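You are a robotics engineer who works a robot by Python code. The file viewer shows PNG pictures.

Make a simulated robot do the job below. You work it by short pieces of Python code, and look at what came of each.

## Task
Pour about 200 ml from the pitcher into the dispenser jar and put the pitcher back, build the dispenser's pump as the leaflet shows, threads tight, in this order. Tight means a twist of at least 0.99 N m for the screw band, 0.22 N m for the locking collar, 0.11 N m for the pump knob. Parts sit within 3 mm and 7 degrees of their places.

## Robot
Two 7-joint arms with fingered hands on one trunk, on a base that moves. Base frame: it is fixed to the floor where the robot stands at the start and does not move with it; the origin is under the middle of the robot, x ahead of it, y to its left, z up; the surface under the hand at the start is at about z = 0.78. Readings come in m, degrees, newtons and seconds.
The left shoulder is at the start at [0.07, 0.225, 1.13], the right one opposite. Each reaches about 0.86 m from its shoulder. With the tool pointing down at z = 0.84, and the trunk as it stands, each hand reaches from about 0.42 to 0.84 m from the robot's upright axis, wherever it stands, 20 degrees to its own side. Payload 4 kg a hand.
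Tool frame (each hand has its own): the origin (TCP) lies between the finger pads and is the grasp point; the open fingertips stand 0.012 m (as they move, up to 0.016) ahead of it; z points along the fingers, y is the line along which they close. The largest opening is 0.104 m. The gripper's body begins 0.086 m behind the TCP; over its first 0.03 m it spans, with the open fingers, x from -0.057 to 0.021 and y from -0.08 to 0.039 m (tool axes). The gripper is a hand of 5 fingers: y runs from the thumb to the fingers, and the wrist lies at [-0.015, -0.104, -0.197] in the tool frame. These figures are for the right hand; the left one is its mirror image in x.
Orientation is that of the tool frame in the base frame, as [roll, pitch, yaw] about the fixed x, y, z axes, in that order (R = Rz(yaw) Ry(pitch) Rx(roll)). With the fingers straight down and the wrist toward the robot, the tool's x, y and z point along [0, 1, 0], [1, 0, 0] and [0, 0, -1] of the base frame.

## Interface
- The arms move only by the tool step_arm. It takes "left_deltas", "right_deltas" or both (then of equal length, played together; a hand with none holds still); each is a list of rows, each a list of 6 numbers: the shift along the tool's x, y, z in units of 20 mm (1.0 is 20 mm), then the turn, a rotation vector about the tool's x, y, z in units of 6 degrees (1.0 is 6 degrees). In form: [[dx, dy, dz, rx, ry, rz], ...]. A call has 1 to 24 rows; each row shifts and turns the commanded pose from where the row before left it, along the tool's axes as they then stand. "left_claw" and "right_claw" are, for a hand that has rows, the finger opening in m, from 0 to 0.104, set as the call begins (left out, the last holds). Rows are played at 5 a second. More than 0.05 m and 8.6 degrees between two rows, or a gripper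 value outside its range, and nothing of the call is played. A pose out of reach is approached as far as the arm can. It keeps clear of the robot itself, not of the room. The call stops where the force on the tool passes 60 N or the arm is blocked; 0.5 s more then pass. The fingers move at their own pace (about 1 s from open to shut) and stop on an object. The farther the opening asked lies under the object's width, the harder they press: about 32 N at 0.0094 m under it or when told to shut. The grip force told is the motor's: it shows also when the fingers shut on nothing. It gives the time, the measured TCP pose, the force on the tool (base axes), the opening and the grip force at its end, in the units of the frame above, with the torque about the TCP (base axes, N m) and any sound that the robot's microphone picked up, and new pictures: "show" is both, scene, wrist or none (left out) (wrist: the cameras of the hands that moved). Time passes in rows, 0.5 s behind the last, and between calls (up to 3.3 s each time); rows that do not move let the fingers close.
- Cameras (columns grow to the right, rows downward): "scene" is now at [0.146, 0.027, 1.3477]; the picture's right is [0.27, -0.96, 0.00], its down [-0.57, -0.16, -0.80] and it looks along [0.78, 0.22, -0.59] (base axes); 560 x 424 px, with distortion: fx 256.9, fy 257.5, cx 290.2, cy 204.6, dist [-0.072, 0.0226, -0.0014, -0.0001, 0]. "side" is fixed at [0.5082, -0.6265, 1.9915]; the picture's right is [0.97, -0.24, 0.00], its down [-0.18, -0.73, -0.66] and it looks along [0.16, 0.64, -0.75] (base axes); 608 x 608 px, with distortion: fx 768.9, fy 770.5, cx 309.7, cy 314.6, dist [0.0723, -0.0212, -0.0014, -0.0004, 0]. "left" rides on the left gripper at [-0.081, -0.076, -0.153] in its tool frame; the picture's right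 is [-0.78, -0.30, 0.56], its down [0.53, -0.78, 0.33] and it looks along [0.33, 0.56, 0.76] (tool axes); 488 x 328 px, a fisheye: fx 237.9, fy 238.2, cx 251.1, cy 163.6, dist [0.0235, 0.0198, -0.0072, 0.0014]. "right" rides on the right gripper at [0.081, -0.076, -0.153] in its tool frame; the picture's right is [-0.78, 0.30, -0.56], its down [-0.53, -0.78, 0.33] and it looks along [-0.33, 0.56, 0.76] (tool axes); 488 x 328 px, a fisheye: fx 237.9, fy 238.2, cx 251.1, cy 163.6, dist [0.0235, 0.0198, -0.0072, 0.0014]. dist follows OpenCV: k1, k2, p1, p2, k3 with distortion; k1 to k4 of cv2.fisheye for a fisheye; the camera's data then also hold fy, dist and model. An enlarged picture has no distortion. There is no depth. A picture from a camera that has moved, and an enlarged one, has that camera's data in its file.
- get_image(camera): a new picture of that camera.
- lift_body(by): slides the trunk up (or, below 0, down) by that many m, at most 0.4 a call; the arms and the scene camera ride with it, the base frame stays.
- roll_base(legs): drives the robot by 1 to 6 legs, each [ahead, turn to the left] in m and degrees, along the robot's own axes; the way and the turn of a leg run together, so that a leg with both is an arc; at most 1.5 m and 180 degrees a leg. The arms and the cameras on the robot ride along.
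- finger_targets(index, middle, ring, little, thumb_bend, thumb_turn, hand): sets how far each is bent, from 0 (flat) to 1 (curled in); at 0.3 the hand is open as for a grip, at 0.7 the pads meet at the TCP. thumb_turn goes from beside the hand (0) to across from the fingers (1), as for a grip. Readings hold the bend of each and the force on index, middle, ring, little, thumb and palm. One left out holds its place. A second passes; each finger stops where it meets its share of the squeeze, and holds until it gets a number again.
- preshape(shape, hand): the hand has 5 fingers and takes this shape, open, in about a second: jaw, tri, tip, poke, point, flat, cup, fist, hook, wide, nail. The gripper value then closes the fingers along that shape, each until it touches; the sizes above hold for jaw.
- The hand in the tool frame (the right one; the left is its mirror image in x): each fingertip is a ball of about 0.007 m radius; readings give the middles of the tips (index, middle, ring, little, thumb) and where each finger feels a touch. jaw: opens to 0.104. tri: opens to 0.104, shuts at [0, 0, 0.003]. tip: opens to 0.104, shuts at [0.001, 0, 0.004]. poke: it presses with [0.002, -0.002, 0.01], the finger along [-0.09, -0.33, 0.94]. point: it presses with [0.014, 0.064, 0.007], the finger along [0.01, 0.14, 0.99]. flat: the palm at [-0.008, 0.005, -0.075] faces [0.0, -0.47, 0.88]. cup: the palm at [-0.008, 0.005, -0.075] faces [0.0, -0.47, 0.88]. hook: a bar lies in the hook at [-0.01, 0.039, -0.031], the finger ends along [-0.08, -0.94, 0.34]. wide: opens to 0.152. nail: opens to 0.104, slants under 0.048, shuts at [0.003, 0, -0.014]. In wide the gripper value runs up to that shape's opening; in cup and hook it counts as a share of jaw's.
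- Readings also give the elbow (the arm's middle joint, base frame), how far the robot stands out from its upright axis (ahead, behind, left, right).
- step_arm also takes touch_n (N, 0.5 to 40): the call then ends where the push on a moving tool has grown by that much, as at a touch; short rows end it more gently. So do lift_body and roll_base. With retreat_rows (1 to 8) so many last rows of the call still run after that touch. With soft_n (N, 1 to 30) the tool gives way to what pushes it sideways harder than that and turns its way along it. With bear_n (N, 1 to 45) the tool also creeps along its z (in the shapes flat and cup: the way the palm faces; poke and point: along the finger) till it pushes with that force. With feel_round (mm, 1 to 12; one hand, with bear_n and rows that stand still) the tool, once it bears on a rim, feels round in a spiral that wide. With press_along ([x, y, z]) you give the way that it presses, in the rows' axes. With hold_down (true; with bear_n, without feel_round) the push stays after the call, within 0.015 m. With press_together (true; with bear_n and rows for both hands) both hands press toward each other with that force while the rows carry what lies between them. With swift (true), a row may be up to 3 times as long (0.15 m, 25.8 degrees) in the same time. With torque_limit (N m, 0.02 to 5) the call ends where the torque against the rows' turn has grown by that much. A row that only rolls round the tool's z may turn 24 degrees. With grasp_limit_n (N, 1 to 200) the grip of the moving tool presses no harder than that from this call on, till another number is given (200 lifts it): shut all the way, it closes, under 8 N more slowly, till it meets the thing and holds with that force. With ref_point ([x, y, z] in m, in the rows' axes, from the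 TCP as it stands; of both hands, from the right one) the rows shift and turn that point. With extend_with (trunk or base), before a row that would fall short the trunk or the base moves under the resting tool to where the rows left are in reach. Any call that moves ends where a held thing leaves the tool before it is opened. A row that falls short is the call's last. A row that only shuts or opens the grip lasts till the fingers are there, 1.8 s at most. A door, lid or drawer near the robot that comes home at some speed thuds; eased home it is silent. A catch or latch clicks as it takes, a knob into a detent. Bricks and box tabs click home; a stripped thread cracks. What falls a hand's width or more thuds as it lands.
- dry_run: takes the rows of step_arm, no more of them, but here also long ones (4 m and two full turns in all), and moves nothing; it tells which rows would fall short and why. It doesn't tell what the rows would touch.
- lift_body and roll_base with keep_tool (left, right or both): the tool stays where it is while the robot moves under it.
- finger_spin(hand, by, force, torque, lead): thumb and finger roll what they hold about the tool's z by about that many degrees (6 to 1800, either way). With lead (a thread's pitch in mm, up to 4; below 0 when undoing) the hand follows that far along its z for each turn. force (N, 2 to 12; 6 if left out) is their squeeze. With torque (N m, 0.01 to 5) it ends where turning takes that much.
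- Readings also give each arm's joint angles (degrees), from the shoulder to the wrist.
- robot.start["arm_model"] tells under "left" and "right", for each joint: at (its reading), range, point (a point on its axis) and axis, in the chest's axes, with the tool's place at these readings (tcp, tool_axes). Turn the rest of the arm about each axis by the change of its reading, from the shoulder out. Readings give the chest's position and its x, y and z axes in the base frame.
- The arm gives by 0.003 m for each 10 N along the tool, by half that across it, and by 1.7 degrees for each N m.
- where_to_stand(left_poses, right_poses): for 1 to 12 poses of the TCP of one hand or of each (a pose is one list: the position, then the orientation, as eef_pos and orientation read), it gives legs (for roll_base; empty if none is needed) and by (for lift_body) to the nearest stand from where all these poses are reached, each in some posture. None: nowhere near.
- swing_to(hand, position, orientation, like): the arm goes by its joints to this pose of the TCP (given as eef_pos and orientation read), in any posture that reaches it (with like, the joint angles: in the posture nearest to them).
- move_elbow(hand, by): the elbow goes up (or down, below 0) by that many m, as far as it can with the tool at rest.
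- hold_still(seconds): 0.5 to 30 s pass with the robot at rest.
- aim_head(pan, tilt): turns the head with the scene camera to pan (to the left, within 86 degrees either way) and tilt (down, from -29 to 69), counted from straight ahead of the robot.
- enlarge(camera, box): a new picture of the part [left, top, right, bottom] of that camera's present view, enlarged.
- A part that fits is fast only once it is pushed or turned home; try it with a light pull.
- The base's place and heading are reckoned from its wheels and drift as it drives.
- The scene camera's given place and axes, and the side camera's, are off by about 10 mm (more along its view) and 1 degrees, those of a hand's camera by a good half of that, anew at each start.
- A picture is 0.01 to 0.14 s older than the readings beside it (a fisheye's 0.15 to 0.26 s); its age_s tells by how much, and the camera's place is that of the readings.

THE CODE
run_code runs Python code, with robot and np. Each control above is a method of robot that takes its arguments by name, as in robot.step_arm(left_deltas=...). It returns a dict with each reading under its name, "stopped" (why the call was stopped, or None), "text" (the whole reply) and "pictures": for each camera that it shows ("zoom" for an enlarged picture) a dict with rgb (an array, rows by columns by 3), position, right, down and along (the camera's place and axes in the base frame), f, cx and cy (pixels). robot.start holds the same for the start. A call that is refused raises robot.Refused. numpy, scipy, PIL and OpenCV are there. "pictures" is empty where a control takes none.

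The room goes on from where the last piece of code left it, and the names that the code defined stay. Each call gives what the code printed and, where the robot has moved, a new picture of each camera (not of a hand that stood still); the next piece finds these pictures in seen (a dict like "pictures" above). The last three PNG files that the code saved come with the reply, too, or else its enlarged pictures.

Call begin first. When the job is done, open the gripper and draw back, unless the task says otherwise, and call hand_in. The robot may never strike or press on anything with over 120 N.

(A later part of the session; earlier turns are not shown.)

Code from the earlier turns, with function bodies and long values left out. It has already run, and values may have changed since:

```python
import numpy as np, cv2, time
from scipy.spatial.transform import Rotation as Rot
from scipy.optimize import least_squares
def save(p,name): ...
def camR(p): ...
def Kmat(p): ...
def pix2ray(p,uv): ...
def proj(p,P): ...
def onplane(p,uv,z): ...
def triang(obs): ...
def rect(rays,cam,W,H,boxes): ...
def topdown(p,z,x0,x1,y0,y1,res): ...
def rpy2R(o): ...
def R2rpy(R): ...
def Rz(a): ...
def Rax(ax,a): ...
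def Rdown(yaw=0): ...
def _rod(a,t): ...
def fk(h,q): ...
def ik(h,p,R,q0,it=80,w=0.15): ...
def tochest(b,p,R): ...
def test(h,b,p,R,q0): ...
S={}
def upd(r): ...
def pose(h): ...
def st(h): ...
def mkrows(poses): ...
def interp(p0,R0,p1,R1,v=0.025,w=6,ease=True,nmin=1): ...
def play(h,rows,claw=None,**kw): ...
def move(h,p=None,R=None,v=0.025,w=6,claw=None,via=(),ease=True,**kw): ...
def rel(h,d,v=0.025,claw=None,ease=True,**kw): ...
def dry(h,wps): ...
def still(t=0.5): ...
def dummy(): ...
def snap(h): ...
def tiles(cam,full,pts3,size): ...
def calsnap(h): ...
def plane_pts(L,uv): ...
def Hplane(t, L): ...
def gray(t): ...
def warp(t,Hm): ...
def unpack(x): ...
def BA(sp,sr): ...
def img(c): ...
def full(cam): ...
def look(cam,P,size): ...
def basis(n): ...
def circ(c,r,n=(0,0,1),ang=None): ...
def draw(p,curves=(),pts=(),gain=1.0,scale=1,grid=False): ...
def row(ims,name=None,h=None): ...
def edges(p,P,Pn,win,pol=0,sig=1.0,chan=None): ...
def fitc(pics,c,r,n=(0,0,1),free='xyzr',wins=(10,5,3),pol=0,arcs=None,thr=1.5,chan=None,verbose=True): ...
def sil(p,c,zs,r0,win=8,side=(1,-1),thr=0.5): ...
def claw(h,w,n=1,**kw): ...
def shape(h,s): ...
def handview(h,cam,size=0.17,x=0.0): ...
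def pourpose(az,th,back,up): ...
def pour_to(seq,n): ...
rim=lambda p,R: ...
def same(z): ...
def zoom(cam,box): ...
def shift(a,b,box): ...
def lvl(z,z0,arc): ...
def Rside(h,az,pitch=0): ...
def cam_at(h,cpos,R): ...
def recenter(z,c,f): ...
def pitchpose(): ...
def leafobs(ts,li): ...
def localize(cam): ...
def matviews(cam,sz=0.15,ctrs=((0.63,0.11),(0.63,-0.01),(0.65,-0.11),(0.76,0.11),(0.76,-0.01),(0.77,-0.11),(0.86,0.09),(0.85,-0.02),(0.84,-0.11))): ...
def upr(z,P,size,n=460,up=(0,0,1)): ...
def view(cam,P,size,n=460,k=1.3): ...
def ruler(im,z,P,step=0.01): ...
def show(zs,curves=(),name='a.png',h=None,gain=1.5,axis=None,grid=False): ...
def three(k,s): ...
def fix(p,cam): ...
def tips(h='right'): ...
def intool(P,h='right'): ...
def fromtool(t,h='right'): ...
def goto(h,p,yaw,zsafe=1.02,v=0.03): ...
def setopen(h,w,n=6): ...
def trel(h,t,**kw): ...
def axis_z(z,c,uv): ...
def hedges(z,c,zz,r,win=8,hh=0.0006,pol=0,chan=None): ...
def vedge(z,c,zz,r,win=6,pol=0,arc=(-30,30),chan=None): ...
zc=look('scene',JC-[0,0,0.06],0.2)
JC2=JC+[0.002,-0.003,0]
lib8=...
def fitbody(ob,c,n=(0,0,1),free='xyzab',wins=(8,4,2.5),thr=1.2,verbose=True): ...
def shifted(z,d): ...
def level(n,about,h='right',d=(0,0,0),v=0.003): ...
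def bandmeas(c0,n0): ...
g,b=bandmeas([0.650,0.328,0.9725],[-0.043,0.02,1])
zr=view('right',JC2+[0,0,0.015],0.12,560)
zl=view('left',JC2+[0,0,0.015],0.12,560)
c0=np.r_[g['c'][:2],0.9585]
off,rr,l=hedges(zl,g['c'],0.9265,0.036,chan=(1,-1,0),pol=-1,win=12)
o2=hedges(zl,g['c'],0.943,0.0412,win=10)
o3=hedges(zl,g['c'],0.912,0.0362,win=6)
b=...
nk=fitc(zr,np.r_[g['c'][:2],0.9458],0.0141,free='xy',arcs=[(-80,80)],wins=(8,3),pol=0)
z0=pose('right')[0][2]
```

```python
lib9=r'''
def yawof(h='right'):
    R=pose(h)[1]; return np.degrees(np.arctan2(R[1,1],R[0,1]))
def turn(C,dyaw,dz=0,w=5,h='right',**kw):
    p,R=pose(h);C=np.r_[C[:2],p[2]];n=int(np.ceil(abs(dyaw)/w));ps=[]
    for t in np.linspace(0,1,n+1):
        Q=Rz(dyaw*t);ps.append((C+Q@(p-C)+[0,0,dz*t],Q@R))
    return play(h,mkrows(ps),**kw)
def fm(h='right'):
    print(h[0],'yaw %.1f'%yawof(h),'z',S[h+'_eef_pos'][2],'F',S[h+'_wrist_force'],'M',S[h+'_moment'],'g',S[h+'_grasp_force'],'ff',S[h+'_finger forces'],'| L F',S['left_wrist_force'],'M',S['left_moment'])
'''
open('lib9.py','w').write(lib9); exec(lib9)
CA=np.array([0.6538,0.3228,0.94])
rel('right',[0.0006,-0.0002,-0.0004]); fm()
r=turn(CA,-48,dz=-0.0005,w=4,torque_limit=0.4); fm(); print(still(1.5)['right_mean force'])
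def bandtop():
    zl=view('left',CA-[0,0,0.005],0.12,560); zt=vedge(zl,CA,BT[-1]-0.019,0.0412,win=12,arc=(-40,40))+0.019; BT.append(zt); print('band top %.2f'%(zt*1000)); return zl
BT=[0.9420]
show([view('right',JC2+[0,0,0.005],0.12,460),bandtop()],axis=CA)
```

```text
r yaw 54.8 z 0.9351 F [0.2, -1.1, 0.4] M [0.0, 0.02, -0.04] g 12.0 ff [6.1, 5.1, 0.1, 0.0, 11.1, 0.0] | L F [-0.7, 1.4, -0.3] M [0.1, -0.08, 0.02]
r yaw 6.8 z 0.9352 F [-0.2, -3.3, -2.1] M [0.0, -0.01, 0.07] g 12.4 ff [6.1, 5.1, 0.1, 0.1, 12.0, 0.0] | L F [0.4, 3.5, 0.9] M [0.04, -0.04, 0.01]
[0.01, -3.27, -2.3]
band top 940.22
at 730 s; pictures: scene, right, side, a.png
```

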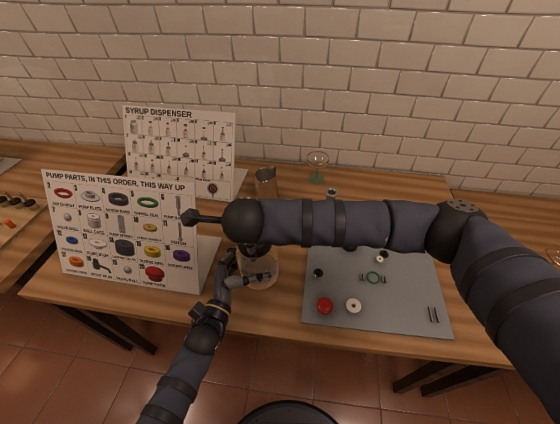

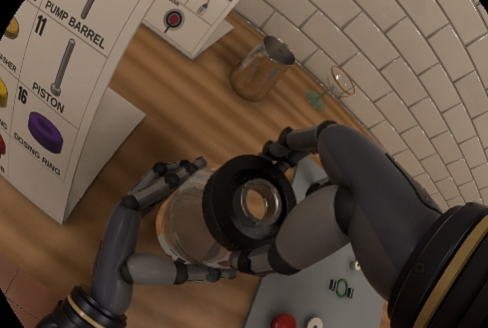

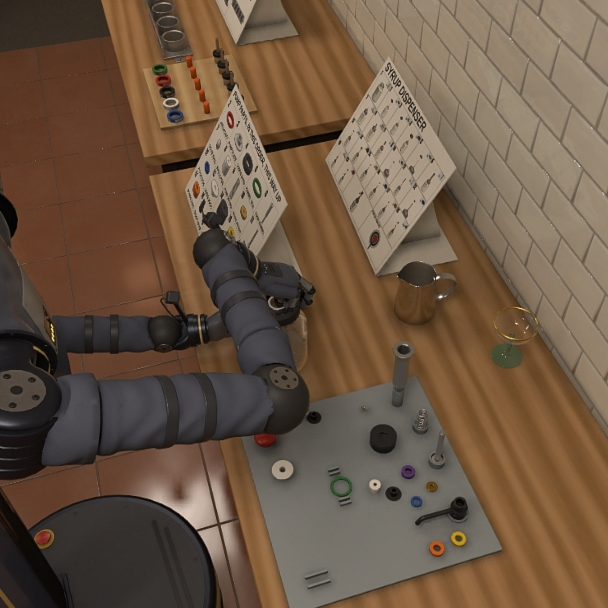

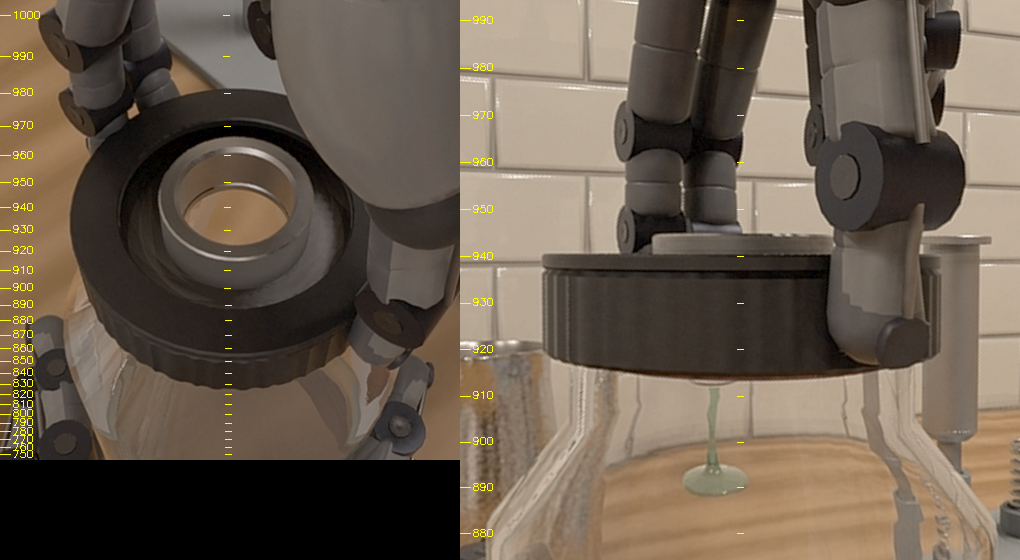

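```python
def neckfit(zn=0.9458,c=None):
    zr=view('right',np.r_[CA[:2],zn],0.07,460)
    return fitc(zr,np.r_[CA[:2],zn],0.0141,free='xy',arcs=[(-80,80)],wins=(10,4,2.5),pol=0,verbose=False),zr
def regrip(y0,ztcp,wopen,wclose,lim,fit=neckfit):
    claw('right',wopen,5)
    move('right',np.r_[CA[:2],ztcp],Rdown(y0),w=8); still()
    f,zr=fit(); d=intool(f['c']); print('  centre in tool',np.round(d*1000,1),f['inl'])
    if f['inl']>40 and np.hypot(d[0],d[1])<0.005: trel('right',[d[0],d[1],0])
    claw('right',wclose,6,grasp_limit_n=lim); fm()
def stroke(a,pitch,tl,w=5):
    p,R=pose('right'); r=turn(p,-a,dz=-pitch*a/360,w=w,torque_limit=tl); fm(); return r
regrip(100,0.934,0.098,0.06,14)
r=stroke(95,0.005,0.5)
zl=view('left',CA-[0,0,0.005],0.12,460)
if not r['stopped']:
    regrip(100,0.933,0.098,0.06,14); r=stroke(95,0.005,0.5)
show([zl,view('left',CA-[0,0,0.005],0.12,460)],axis=CA)
```

```text
centre in tool [ -1.4   1.3 -11. ] 9
r yaw 100.2 z 0.9353 F [-0.2, 0.4, 1.0] M [0.02, 0.07, -0.03] g 14.1 ff [9.0, 4.7, 0.0, 0.0, 12.2, 0.0] | L F [-1.3, -0.8, 0.1] M [0.14, -0.05, 0.09]
r yaw 5.2 z 0.9344 F [-2.6, -3.6, 3.5] M [0.0, 0.06, 0.1] g 13.9 ff [6.2, 4.5, 0.0, 0.0, 13.0, 0.1] | L F [-0.2, 4.1, 0.0] M [0.14, -0.02, 0.02]
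  centre in tool [  2.   -2.5 -13.4] 71
r yaw 99.9 z 0.9304 F [0.3, -2.1, 0.2] M [-0.05, 0.0, -0.03] g 14.4 ff [3.8, 5.7, 0.0, 0.0, 12.3, 0.0] | L F [-3.3, 1.6, 0.7] M [0.1, -0.08, 0.05]
r yaw 5.1 z 0.9313 F [-1.8, -3.3, 0.1] M [-0.02, -0.05, 0.11] g 14.3 ff [4.5, 6.5, 0.0, 0.2, 12.8, 0.0] | L F [0.3, 2.5, 0.5] M [0.11, -0.14, -0.06]
at 756 s; pictures: scene, right, side, a.png
```

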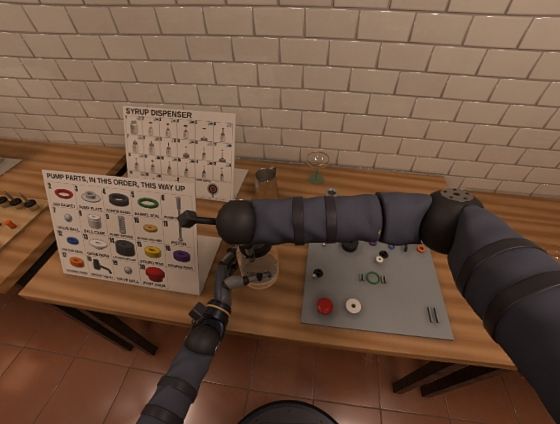

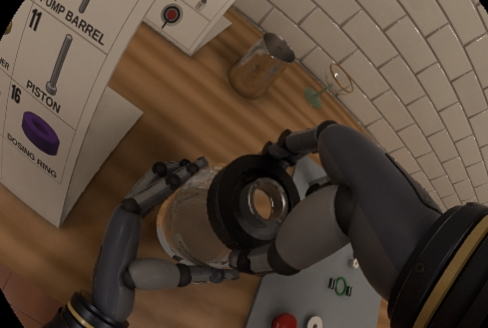

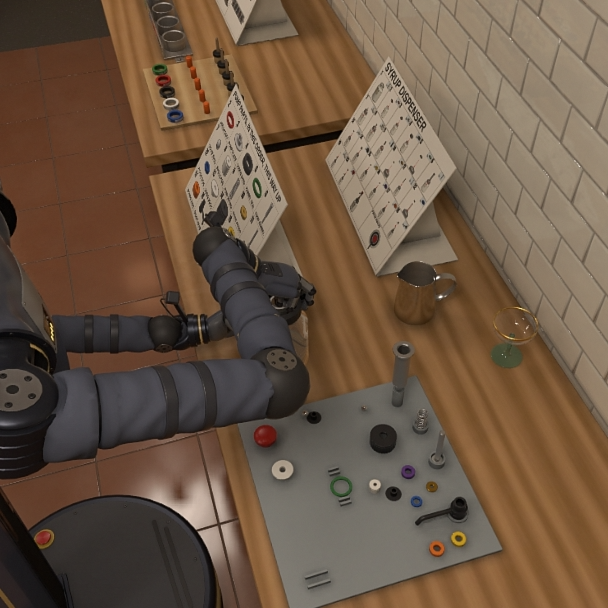

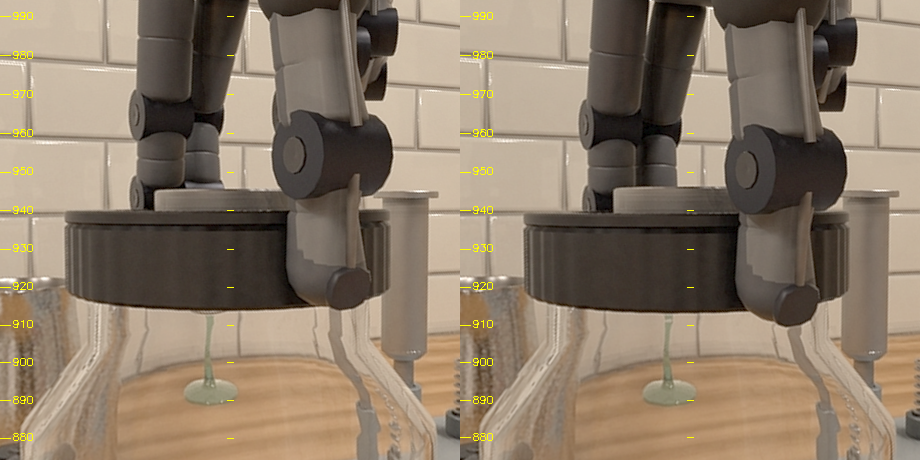

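```python
zt=0.939
for k in range(5):
    regrip(100,zt-0.0055,0.098,0.06,16); r=stroke(95,0.004,0.45); zt-=0.00105
    if r['stopped']: break
show([view('right',CA,0.12,460),view('left',CA-[0,0,0.005],0.12,460)],axis=CA)
```

```text
centre in tool [ -0.3  -2.4 -12.2] 71
r yaw 99.9 z 0.9326 F [-0.1, -0.1, 0.3] M [-0.02, -0.01, -0.01] g 15.5 ff [8.3, 7.2, 0.1, 0.0, 15.4, 0.0] | L F [0.4, 3.6, 1.8] M [0.09, -0.04, 0.09]
r yaw 4.9 z 0.932 F [-0.4, -1.7, 0.2] M [0.01, -0.01, 0.09] g 15.9 ff [7.9, 7.4, 0.0, 0.0, 16.1, 0.1] | L F [0.5, 3.1, 1.9] M [0.05, -0.09, 0.04]
  centre in tool [  0.1  -2.7 -15. ] 36
r yaw 99.8 z 0.931 F [0.3, -3.6, 0.0] M [0.0, -0.02, -0.06] g 16.1 ff [4.9, 8.0, 0.1, 0.0, 15.7, 0.1] | L F [-0.4, 2.2, -0.1] M [0.06, -0.03, 0.1]
r yaw 4.8 z 0.9301 F [1.7, -2.7, -0.1] M [-0.05, 0.06, 0.07] g 16.0 ff [5.2, 9.3, 0.1, 0.0, 12.9, 0.0] | L F [-0.2, 2.7, 1.0] M [0.03, -0.04, 0.02]
  centre in tool [ -0.2  -0.6 -14.9] 34
r yaw 100.4 z 0.9309 F [0.1, -2.3, -0.1] M [0.03, -0.02, 0.07] g 16.6 ff [6.7, 5.8, 0.0, 0.0, 15.1, 0.1] | L F [-2.7, 0.2, 1.4] M [0.08, -0.05, -0.01]
r yaw 5.3 z 0.9312 F [1.2, -1.2, 0.4] M [-0.01, 0.01, 0.07] g 16.5 ff [7.3, 7.2, 0.0, 0.1, 14.2, 0.0] | L F [-5.1, 0.5, -0.2] M [0.02, 0.01, -0.04]
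  centre in tool [ -2.1  -3.4 -15.4] 62
r yaw 99.9 z 0.9292 F [0.0, -2.7, -0.4] M [-0.07, -0.02, 0.0] g 15.8 ff [2.9, 7.4, 0.1, 0.0, 13.3, 0.0] | L F [-2.2, 1.5, 0.2] M [0.0, -0.06, -0.08]
r yaw 5.0 z 0.9288 F [-2.1, -3.0, 1.5] M [-0.01, 0.0, 0.06] g 16.0 ff [3.1, 8.0, 0.0, 0.0, 13.6, 0.0] | L F [-0.4, 1.8, 0.2] M [0.02, -0.03, -0.01]
  centre in tool [  2.4   0.6 -16.8] 14
r yaw 99.8 z 0.9293 F [0.3, -4.5, -0.5] M [-0.03, 0.02, 0.04] g 15.7 ff [5.9, 5.9, 0.0, 0.1, 16.0, 0.0] | L F [-0.6, 3.3, 1.2] M [0.0, -0.12, 0.07]
r yaw 5.3 z 0.9283 F [0.1, 1.5, 0.6] M [0.11, -0.29, 0.37] g 15.9 ff [0.1, 0.1, 0.0, 0.0, 0.0, 0.0] | L F [-1.1, 1.5, 0.7] M [-0.02, -0.04, -0.17]
at 818 s; pictures: scene, right, left, side, a.png
```

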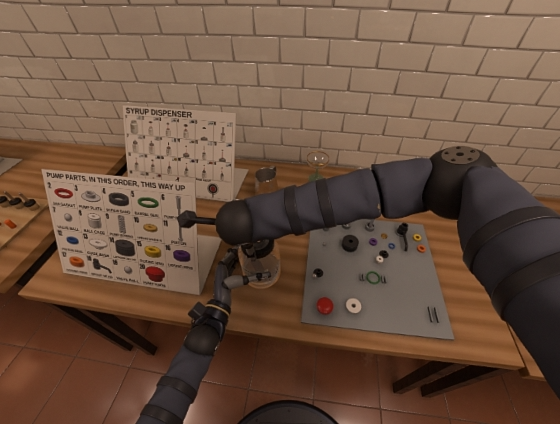

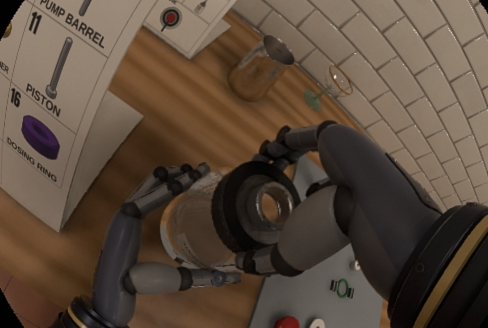

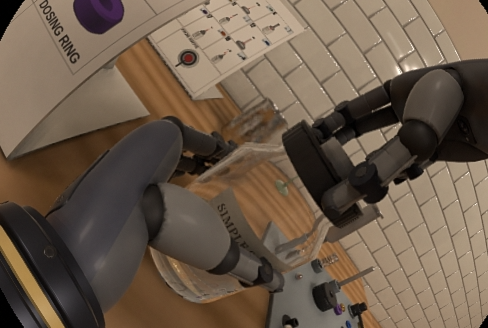

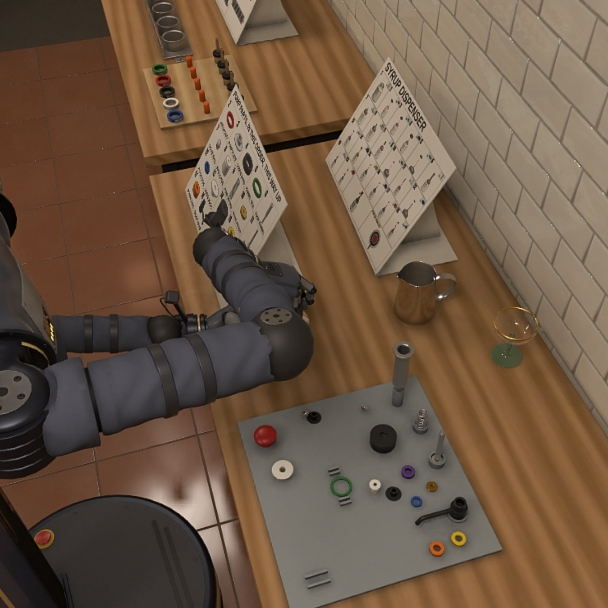

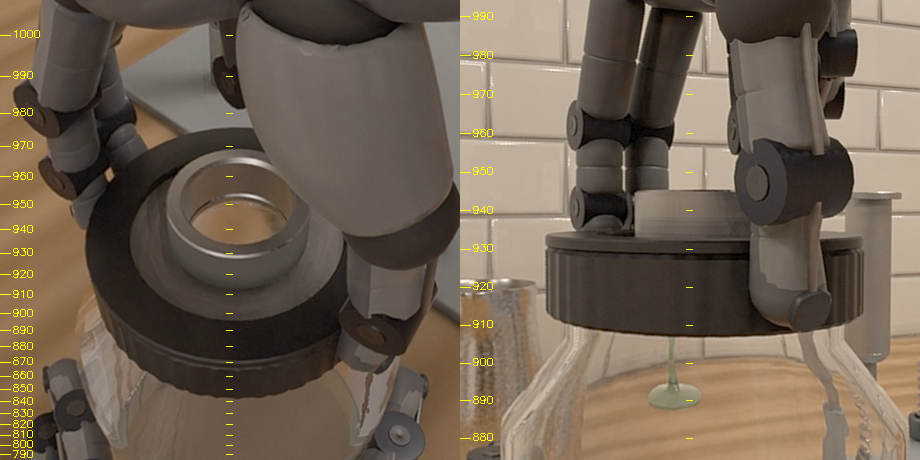

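```python
r=still(2); fm(); st('left'); print(r['right_mean force'],r['left_mean force'],S['left_touch'],S['right_touch'],tips()[[0,1,4]],S['right_gripper_width'],S['right_elbow'])
claw('right',0.1,6); still(1); fm(); st('left');print(S['left_touch'])
zr=view('right',CA,0.12,460); zl=view('left',CA-[0,0,0.005],0.12,460)
c0=onplane(zr,(238,204),0.9458); f=fitc(zr,c0,0.0141,free='xy',arcs=[(-80,80)],wins=(14,6,3)); print(intool(np.r_[f['c'][:2],0.862],'left'))
show([zr,zl,same(zc)],[f['P']],axis=CA,h=460)
```

```text
r yaw 5.2 z 0.9292 F [0.2, -0.2, 3.4] M [0.09, -0.45, 0.18] g 15.9 ff [0.1, 0.1, 0.0, 0.0, 0.1, 0.0] | L F [-1.1, -0.5, 0.2] M [0.01, -0.01, -0.17]
left pos [0.6484, 0.3282, 0.8613] rpy [67.3, 89.7, 25.2] F [-1.1, -0.5, 0.2] M [0.01, -0.01, -0.17] w 0.0973 g 15.4 ff [5.4, 4.3, 1.5, 0.0, 13.5, 0.1] q [-14.1, 5.4, -12.6, 92.9, -8.2, 12.4, 99.9] t 820.1
[-0.06, 0.42, 3.0] [-1.15, 0.72, 0.1] [[-0.0063, 0.048, -0.0016], [0.0112, 0.0487, 0.0044], [0.0268, 0.0486, 0.001], None, [-0.0013, -0.0482, -0.011]] [[0.0064, 0.0393, 0.0036], [-0.0077, 0.0388, 0.0041], None, None, [-0.0001, -0.0402, 0.0021]] [[ 0.0116  0.0425  0.004 ]
 [-0.0089  0.0458  0.0029]
 [-0.0027 -0.0414  0.0024]] 0.0679 [0.5986, 0.0059, 1.2174]
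r yaw 4.9 z 0.928 F [0.1, -0.8, -0.7] M [-0.02, -0.02, 0.01] g 0.1 ff [0.1, 0.1, 0.1, 0.1, 0.0, 0.0] | L F [-2.9, -0.8, 0.6] M [0.05, -0.05, -0.04]
left pos [0.6482, 0.3279, 0.8612] rpy [90.6, 89.6, 48.5] F [-2.9, -0.8, 0.6] M [0.05, -0.05, -0.04] w 0.0965 g 15.2 ff [3.4, 4.6, 1.7, 0.0, 12.7, 0.0] q [-14.2, 5.2, -12.5, 93.0, -8.3, 12.4, 99.7] t 827.2
[[-0.0066, 0.0477, -0.001], [0.0107, 0.049, 0.0064], [0.0272, 0.0479, 0.0024], None, [-0.0019, -0.0479, -0.0086]]
circle c [0.6566 0.3203 0.9458] r 14.10 tilt [0. 0.] inl 37/57 med 0.58
[-0.0008  0.      0.0113]
at 827 s; pictures: scene, right, side, a.png
```

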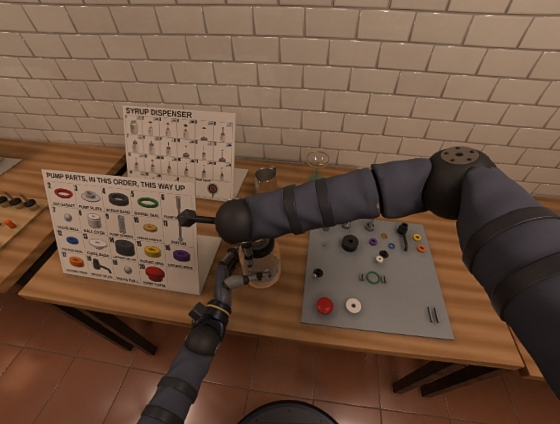

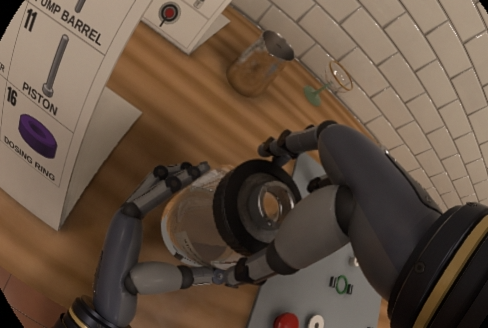

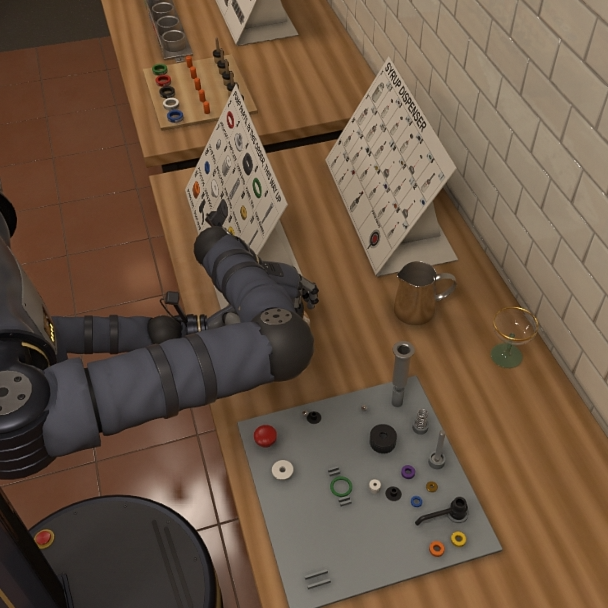

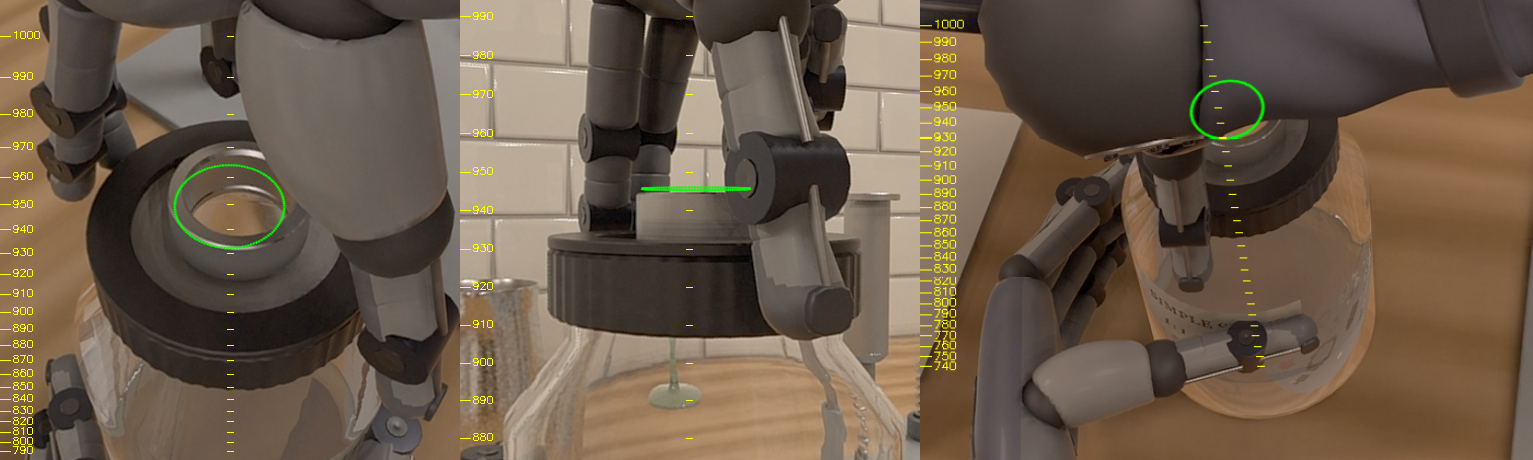

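```python
claw('left',0.152,8); rel('right',[0,0,0.035],v=0.008); move('right',np.r_[0.66,0.318,0.965],Rdown(55),w=8); still()
def jarfit(zb=0.9347):
    global CA
    zr=view('right',np.r_[CA[:2],zb],0.11,560)
    f=fitc(zr,np.r_[CA[:2],zb],0.02925,free='xy',pol=-1,arcs=[(-95,95)],wins=(30,12,5,3))
    return f,zr
CA=np.array([0.660,0.319,0.94]); f,zr=jarfit(); zl=view('left',f['c'],0.12,560); print(hedges(zl,f['c'],0.925,0.0412,win=12)); print(tips('left'),intool(np.r_[f['c'][:2],0.862],'left'))
show([zr,zl],[f['P'],circ(f['c'],0.0412)],axis=f['c'])
```

```text
circle c [0.6573 0.3175 0.9347] r 29.25 tilt [0. 0.] inl 67/86 med 0.50
(np.float64(-0.0004321043995353956), np.float64(0.04122445987619463), array([-0.2988, -0.9543,  0.    ]))
[[-0.0065  0.0827 -0.0154]
 [ 0.0111  0.083  -0.0134]
 [ 0.0263  0.0835 -0.0161]
 [ 0.0457  0.0779 -0.0376]
 [ 0.0002 -0.0829 -0.015 ]] [-0.0004 -0.0018  0.0144]
at 834 s; pictures: scene, right, left, side, a.png
```

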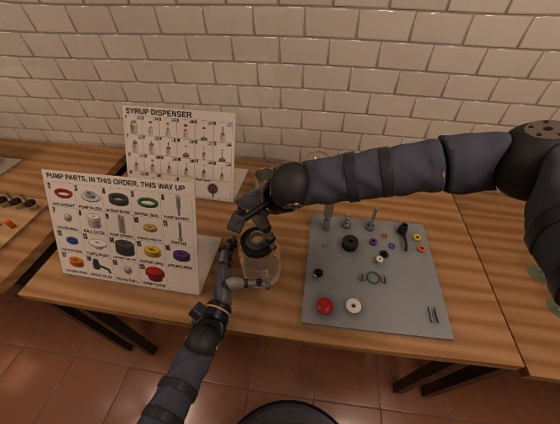

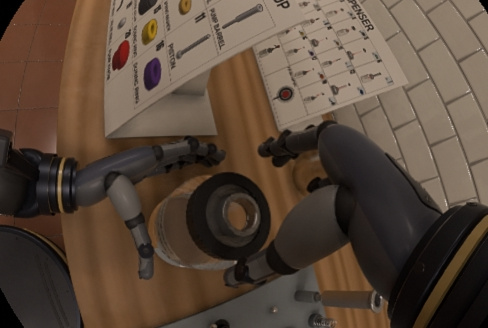

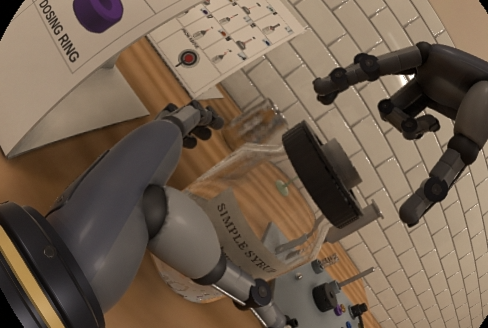

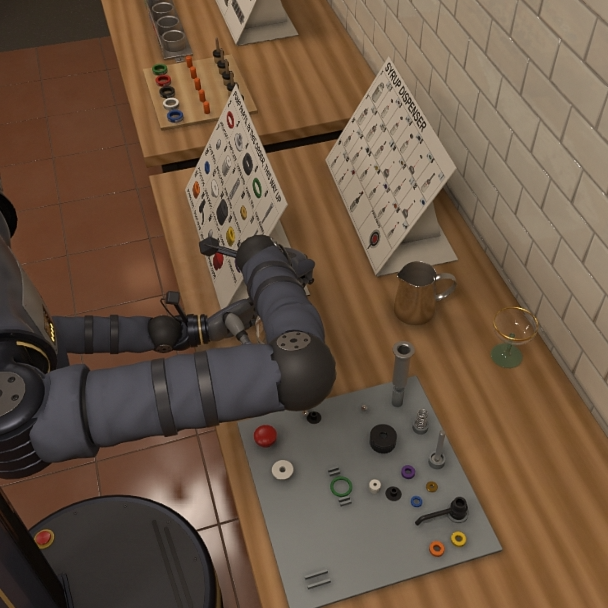

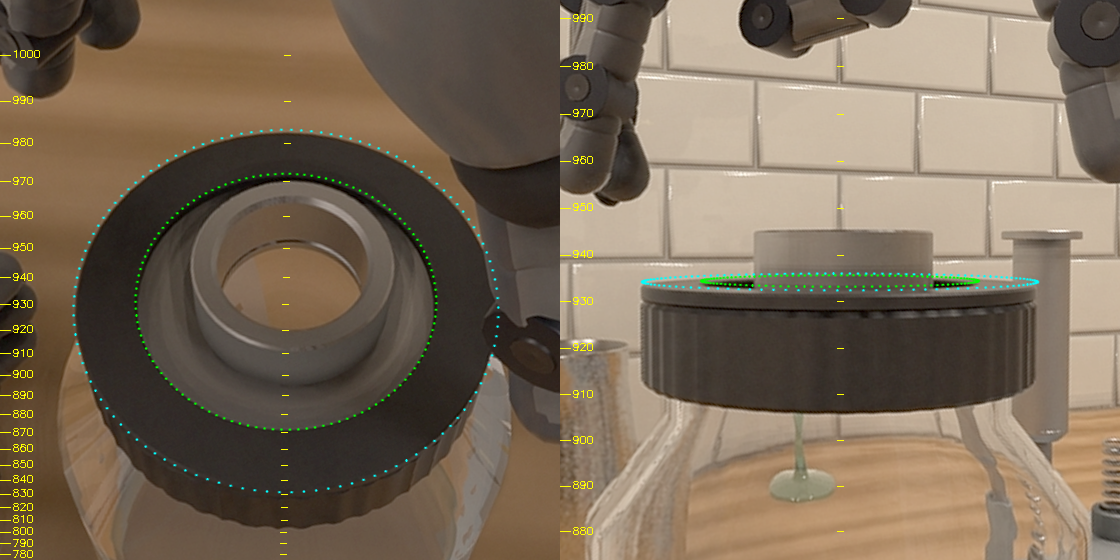

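```python
CA=np.r_[f['c'][:2],0.94]
r=trel('left',[0,0.0052,0.0194],v=0.003,touch_n=2.5)
claw('left',0.07,14,grasp_limit_n=4); st('left'); print(S['left_touch'])
claw('left',0.0,6,grasp_limit_n=200); st('left'); print(still(2)['left_mean force'],S['left_touch'],tips('left'))
f,zr=jarfit(); zl=view('left',f['c'],0.12,560); print(intool(np.r_[f['c'][:2],0.862],'left'))
show([view('right',f['c']-[0,0,0.05],0.22,560),zl],[f['P'],circ(f['c'],0.0412)],axis=f['c'])
```

```text
left pos [0.6658, 0.3219, 0.862] rpy [114.0, 89.6, 72.2] F [-1.9, 3.0, 0.3] M [0.08, 0.01, -0.03] w 0.1178 g 4.0 ff [1.6, 1.0, 1.1, 2.2, 4.8, 0.1] q [-11.4, 3.7, -13.0, 90.6, -7.7, 11.6, 98.1] t 840.4
[[-0.0061, 0.0428, 0.0008], [0.0115, 0.0431, 0.002], [0.0268, 0.0431, 0.0017], [0.0444, 0.0362, -0.0282], [0.002, -0.0521, -0.0311]]
left pos [0.6651, 0.3197, 0.8611] rpy [95.9, 89.5, 54.0] F [-1.5, 1.2, 0.1] M [0.1, -0.1, -0.02] w 0.1181 g 13.8 ff [5.2, 2.2, 1.6, 2.1, 11.0, 0.0] q [-11.4, 3.7, -13.0, 90.5, -7.7, 11.9, 98.1] t 842.1
[-1.72, 1.69, 0.02] [[-0.0068, 0.0439, 0.0023], [0.0111, 0.0422, 0.0034], [0.0269, 0.0428, 0.0012], None, [-0.0024, -0.0539, -0.0266]] [[-0.0058  0.0483  0.0043]
 [ 0.0109  0.0483  0.0048]
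 [ 0.027   0.0483  0.0013]
 [ 0.0444  0.0467 -0.0138]
 [ 0.0006 -0.0813 -0.0119]]
circle c [0.6599 0.3157 0.9347] r 29.25 tilt [0. 0.] inl 72/86 med 0.26
[-0.0011 -0.0068 -0.0014]
at 844 s; pictures: scene, left, side, a.png
```

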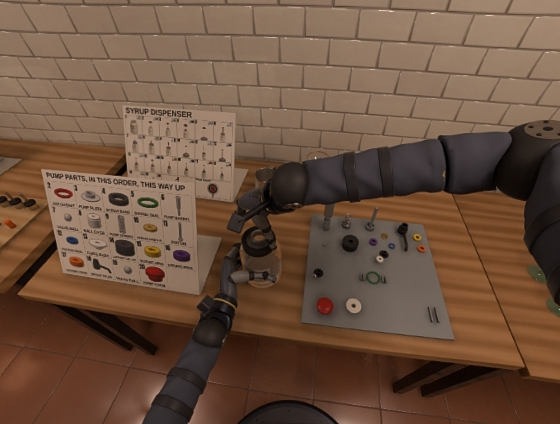

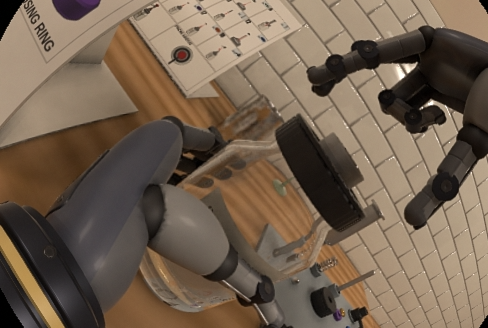

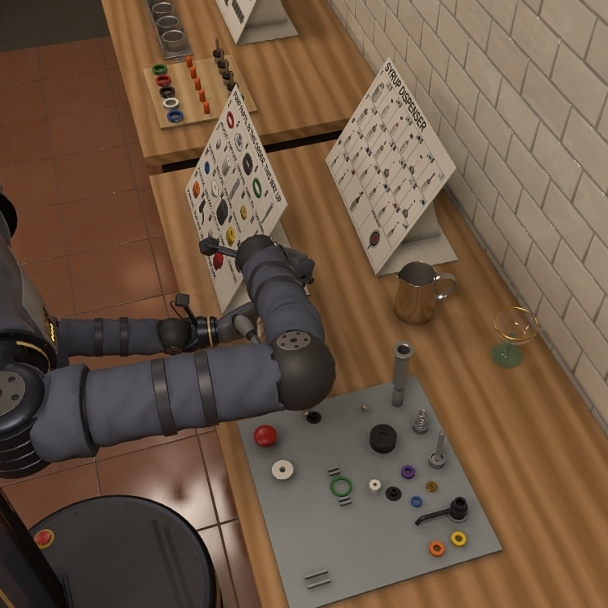

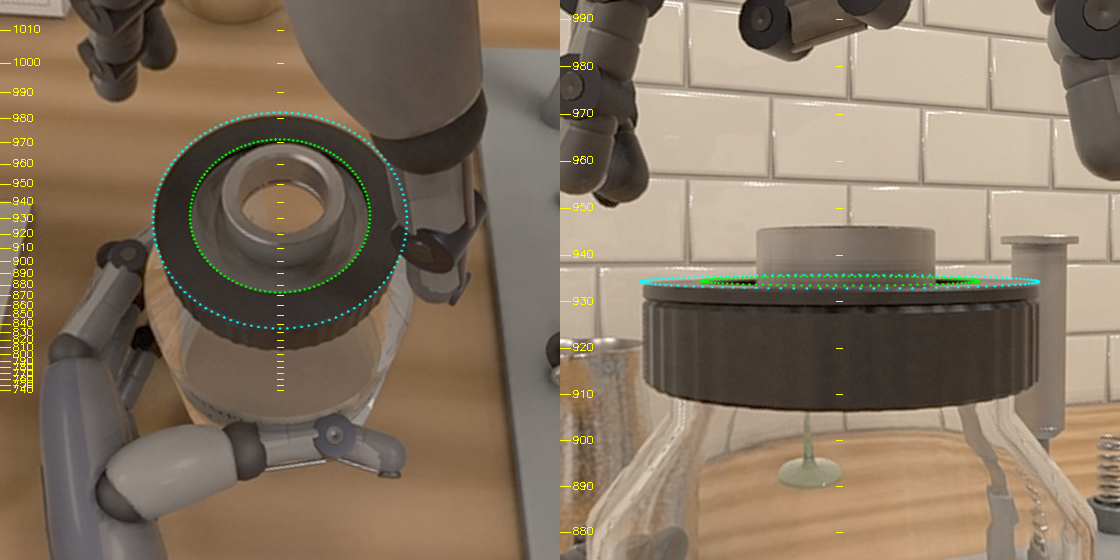

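```python
CA=np.r_[f['c'][:2],0.94]
upd(robot.move_elbow(hand='right',by=-0.08)); print(S['right_elbow'],S['right_joint angles'])
move('right',np.r_[CA[:2],0.965],Rdown(80),w=8); still(); f,zr=jarfit(); d=intool(f['c']); print(d)
trel('right',[d[0],d[1],0]); rel('right',[0,0,0.9292-pose('right')[0][2]],v=0.005,touch_n=3)
claw('right',0.06,6,grasp_limit_n=6); claw('right',0.0,6,grasp_limit_n=200); fm(); print(S['right_touch'])
claw('left',0.06,6,grasp_limit_n=200); st('left'); r=still(2); print(r['left_mean force'],r['right_mean force'],S['left_touch']); fm()
show([view('right',f['c']-[0,0,0.05],0.22,460),view('left',f['c'],0.12,460)],[f['P']],axis=f['c'])
```

```text
[0.5988, -0.0896, 1.1772] [76.5, 17.8, -89.9, 98.3, 52.1, -58.9, 43.3]
circle c [0.6612 0.3151 0.9347] r 29.25 tilt [0. 0.] inl 84/93 med 0.01
[-0.0007 -0.0004  0.031 ]
r yaw 80.2 z 0.93 F [-0.3, -3.0, 0.1] M [-0.01, -0.02, -0.04] g 31.6 ff [15.4, 13.7, 0.0, 0.1, 32.1, 0.0] | L F [-1.0, 3.0, -0.2] M [0.12, -0.21, 0.0]
[[0.0075, 0.0411, 0.0039], [-0.008, 0.0402, 0.0041], None, None, [0.0002, -0.0402, 0.0021]]
left pos [0.6652, 0.3205, 0.8615] rpy [63.8, 89.5, 22.2] F [1.6, 3.1, 0.3] M [0.07, -0.16, 0.12] w 0.1178 g 32.0 ff [17.3, 7.8, 3.9, 1.4, 26.2, 0.0] q [-11.4, 3.4, -12.9, 90.3, -7.6, 12.1, 97.9] t 855.5
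[0.9, 2.72, -0.07] [-1.11, -2.96, 0.57] [[-0.0063, 0.043, 0.0034], [0.0096, 0.0415, 0.0041], [0.0272, 0.0417, 0.0014], [0.0447, 0.0383, -0.0184], [-0.0025, -0.0543, -0.027]]
r yaw 80.0 z 0.9299 F [-0.9, -2.6, 0.6] M [-0.02, 0.02, -0.09] g 32.4 ff [15.0, 14.1, 0.1, 0.0, 31.8, 0.0] | L F [1.1, 3.0, 0.0] M [0.13, -0.19, 0.11]
at 858 s; pictures: scene, right, side, a.png
```

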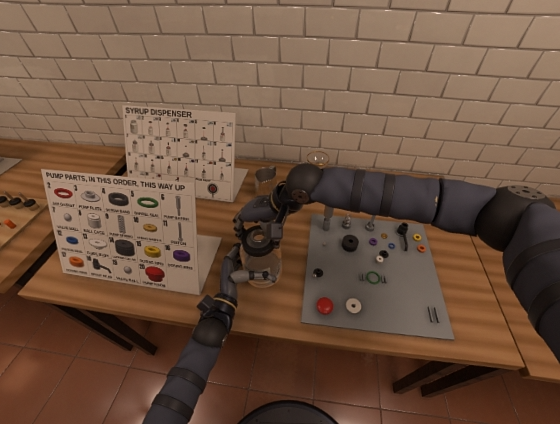

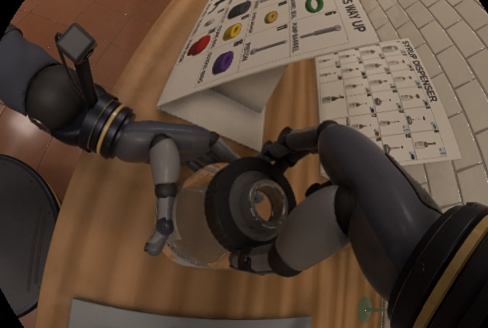

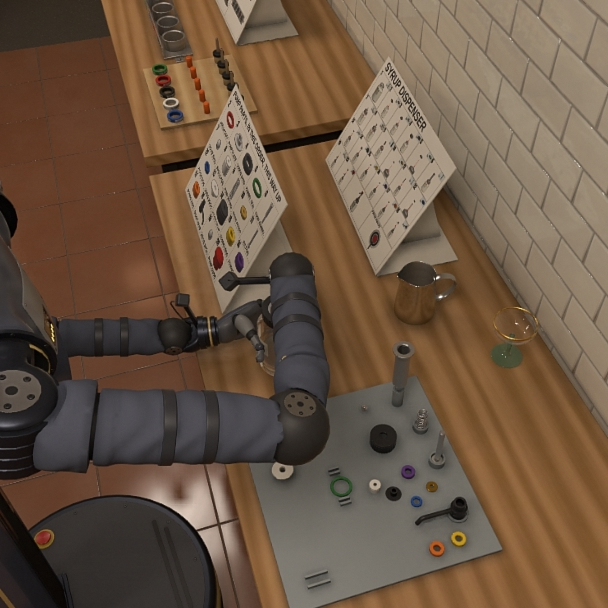

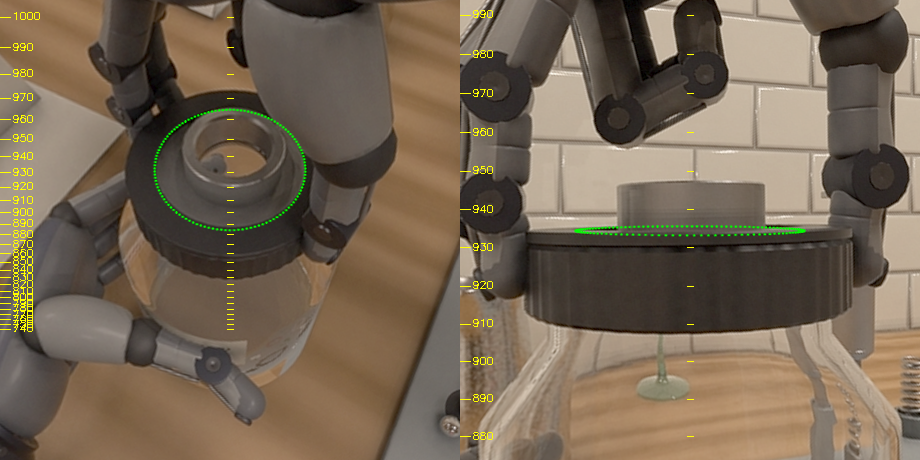

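```python
def neckgap():
    zl=view('left',np.r_[CA[:2],0.935],0.1,600); g_=gray(zl).astype(float)
    return zl
CA=np.r_[f['c'][:2],0.94]
zl0=neckgap()
for k in range(6):
    p,R=pose('right'); r=turn(p,-5,dz=-0.00005,w=1.25,torque_limit=0.6); fm()
    if r['stopped'] or S['right_moment'][2]>1.15: break
st('left'); print(S['left_touch'],S['right_touch'])
show([zl0,neckgap()],axis=CA,h=500)
```

```text
r yaw 75.8 z 0.9296 F [-1.6, -1.7, 0.7] M [0.09, -0.03, 0.24] g 32.2 ff [14.7, 15.4, 0.0, 0.0, 31.8, 0.0] | L F [2.0, 4.4, 0.2] M [0.13, -0.19, -0.14]
r yaw 71.1 z 0.9294 F [-0.7, -1.1, -0.5] M [0.12, 0.02, 0.43] g 32.2 ff [16.7, 14.0, 0.1, 0.0, 31.4, 0.0] | L F [0.0, 3.8, 0.1] M [0.19, -0.3, -0.35]
r yaw 66.4 z 0.9292 F [-2.4, -2.3, 1.1] M [0.04, -0.04, 0.64] g 32.4 ff [16.6, 14.0, 0.0, 0.1, 31.7, 0.0] | L F [0.0, 5.3, -1.1] M [0.12, -0.27, -0.53]
r yaw 61.6 z 0.9294 F [-2.4, -3.1, 1.4] M [0.08, -0.08, 0.86] g 32.0 ff [17.1, 14.1, 0.0, 0.1, 31.7, 0.0] | L F [1.9, 6.2, -0.3] M [0.08, -0.2, -0.74]
r yaw 55.5 z 0.9308 F [-7.2, -4.2, 8.7] M [-0.34, 0.29, 0.26] g 31.8 ff [0.0, 0.0, 0.0, 0.0, 0.0, 0.0] | L F [4.0, 1.1, -0.4] M [0.05, -0.16, -0.2]
r yaw 50.8 z 0.9312 F [-5.6, -2.6, 5.8] M [0.4, -0.07, 0.23] g 31.8 ff [0.0, 0.0, 0.1, 0.1, 0.2, 0.0] | L F [4.4, 3.6, -1.4] M [-0.01, -0.03, -0.15]
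left pos [0.6659, 0.3203, 0.8622] rpy [59.0, 89.7, 16.8] F [4.4, 3.6, -1.4] M [-0.01, -0.03, -0.15] w 0.1179 g 32.0 ff [15.7, 6.5, 2.9, 0.7, 22.1, 0.1] q [-11.1, 4.0, -13.4, 90.4, -7.4, 11.8, 98.3] t 864.7
[[-0.0048, 0.0422, 0.0046], [0.0107, 0.0422, 0.0046], [0.0265, 0.0407, 0.0014], [0.0443, 0.0398, -0.0151], [-0.0022, -0.0552, -0.0246]] [[0.0079, 0.0399, 0.0039], [-0.0082, 0.0407, 0.0044], None, None, [-0.0018, -0.0402, 0.0027]]
at 865 s; pictures: scene, right, side, a.png
```

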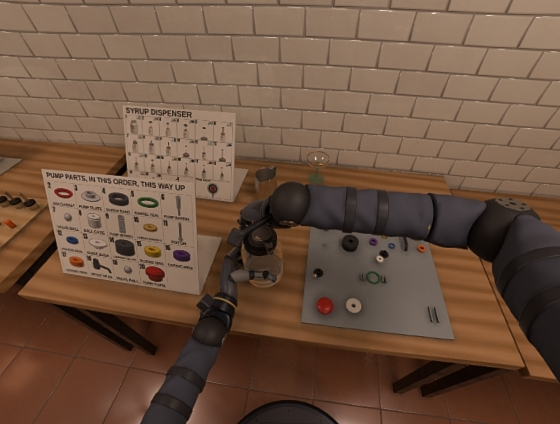

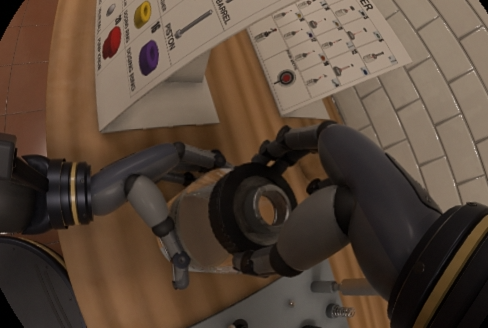

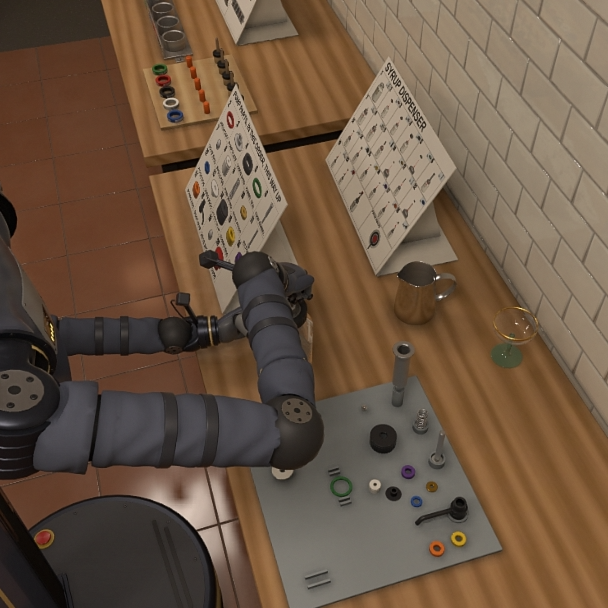

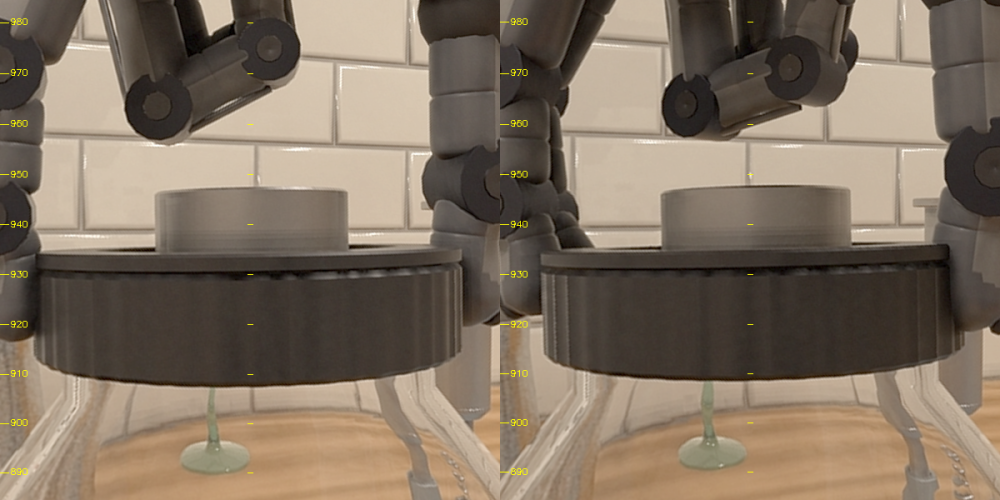

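```python
print([k for k in S.keys()])
for k in range(4):
    r=still(0.5); fm()
print(r['text'][r['text'].find('right_eef_pos'):])
f,zr=jarfit(); print(intool(f['c']))
show([zr,view('scene',f['c'],0.16,560)],[f['P']])
```

```text
['stopped', 'text', 'clock', 'left_eef_pos', 'left_orientation', 'left_wrist_force', 'left_moment', 'left_gripper_width', 'left_grasp_force', 'left_shape', 'left_bend', 'left_finger forces', 'left_fingertips', 'left_joint angles', 'left_elbow', 'right_eef_pos', 'right_orientation', 'right_wrist_force', 'right_moment', 'right_gripper_width', 'right_grasp_force', 'right_shape', 'right_bend', 'right_finger forces', 'right_fingertips', 'right_joint angles', 'right_elbow', 'trunk travel left (down, up)', 'robot x, y, heading', 'stands out', 'chest position', 'chest axes', 'head pan, tilt', 'left_mean force', 'right_mean force', "right joints allow a turn about the tool's z of", "left joints allow a turn about the tool's z of", 'right_touch', 'stopped in row 13 (right hand)', 'stopped in row 14 (right hand)', 'stopped in row 12 (right hand)', 'stopped in row 5 (right hand)', 'left_touch', 'stopped in row 18 (right hand)']
r yaw 50.8 z 0.931 F [-4.0, 0.9, -0.7] M [0.26, 0.04, 0.29] g 32.2 ff [0.0, 0.0, 0.0, 0.0, 0.5, 0.0] | L F [3.3, 2.3, 0.0] M [0.0, -0.04, -0.25]
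r yaw 50.8 z 0.9314 F [-5.4, -0.6, 1.2] M [0.28, -0.06, 0.26] g 32.3 ff [0.1, 0.0, 0.1, 0.0, 0.9, 0.0] | L F [4.8, 3.5, -0.6] M [0.01, -0.03, -0.24]
r yaw 50.8 z 0.9315 F [-8.2, -4.0, 8.5] M [-0.12, 0.28, 0.33] g 0.0 ff [0.0, 0.1, 0.1, 0.0, 0.0, 0.0] | L F [6.8, 2.2, 0.3] M [0.01, -0.1, -0.24]
r yaw 50.6 z 0.9316 F [-5.7, -3.7, 4.0] M [0.15, -0.07, 0.15] g 32.3 ff [0.0, 0.0, 0.0, 0.1, 0.0, 0.0] | L F [4.7, 2.7, 0.2] M [-0.01, -0.05, -0.18]
right_eef_pos: [0.6597, 0.3152, 0.9316]
right_orientation: [179.7, 0.2, 140.6]
right_wrist_force: [-5.7, -3.7, 4.0]
right_mean force: [-5.52, -2.25, 3.64]
right_moment: [0.15, -0.07, 0.15]
right_gripper_width: 0.0674
right_grasp_force: 32.3
right_shape: tri
right_bend: [0.43, 0.4, 0.97, 0.98, 0.47, 1.0]
right_finger forces: [0.0, 0.0, 0.0, 0.1, 0.0, 0.0]
right_fingertips: [[0.0122, 0.0419, 0.0039], [-0.0095, 0.0459, 0.0024], [-0.0247, -0.0066, -0.0593], [-0.0374, -0.0083, -0.0659], [-0.0047, -0.0415, 0.0031]]
right_joint angles: [71.0, 17.4, -89.4, 97.8, 44.5, -60.1, 48.1]
right_elbow: [0.5895, -0.0838, 1.1463]
trunk travel left (down, up): [-0.749, 0.191]
robot x, y, heading: [0.167, 0.1508, 10.0]
stands out: [0.579, 0.27, 0.308, 0.361]
chest position: [0.1681, 0.1486, 1.253]
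chest axes: [[0.9844, 0.1761, 0.0002], [-0.1761, 0.9844, 0.0001], [-0.0001, -0.0001, 1.0]]
head pan, tilt: [-0.1, 44.9]
circle c [0.666  0.3117 0.9347] r 29.25 tilt [0. 0.] inl 77/88 med 0.24
[-0.0071  0.0013 -0.0031]
at 867 s; pictures: scene, right, side, a.png
```

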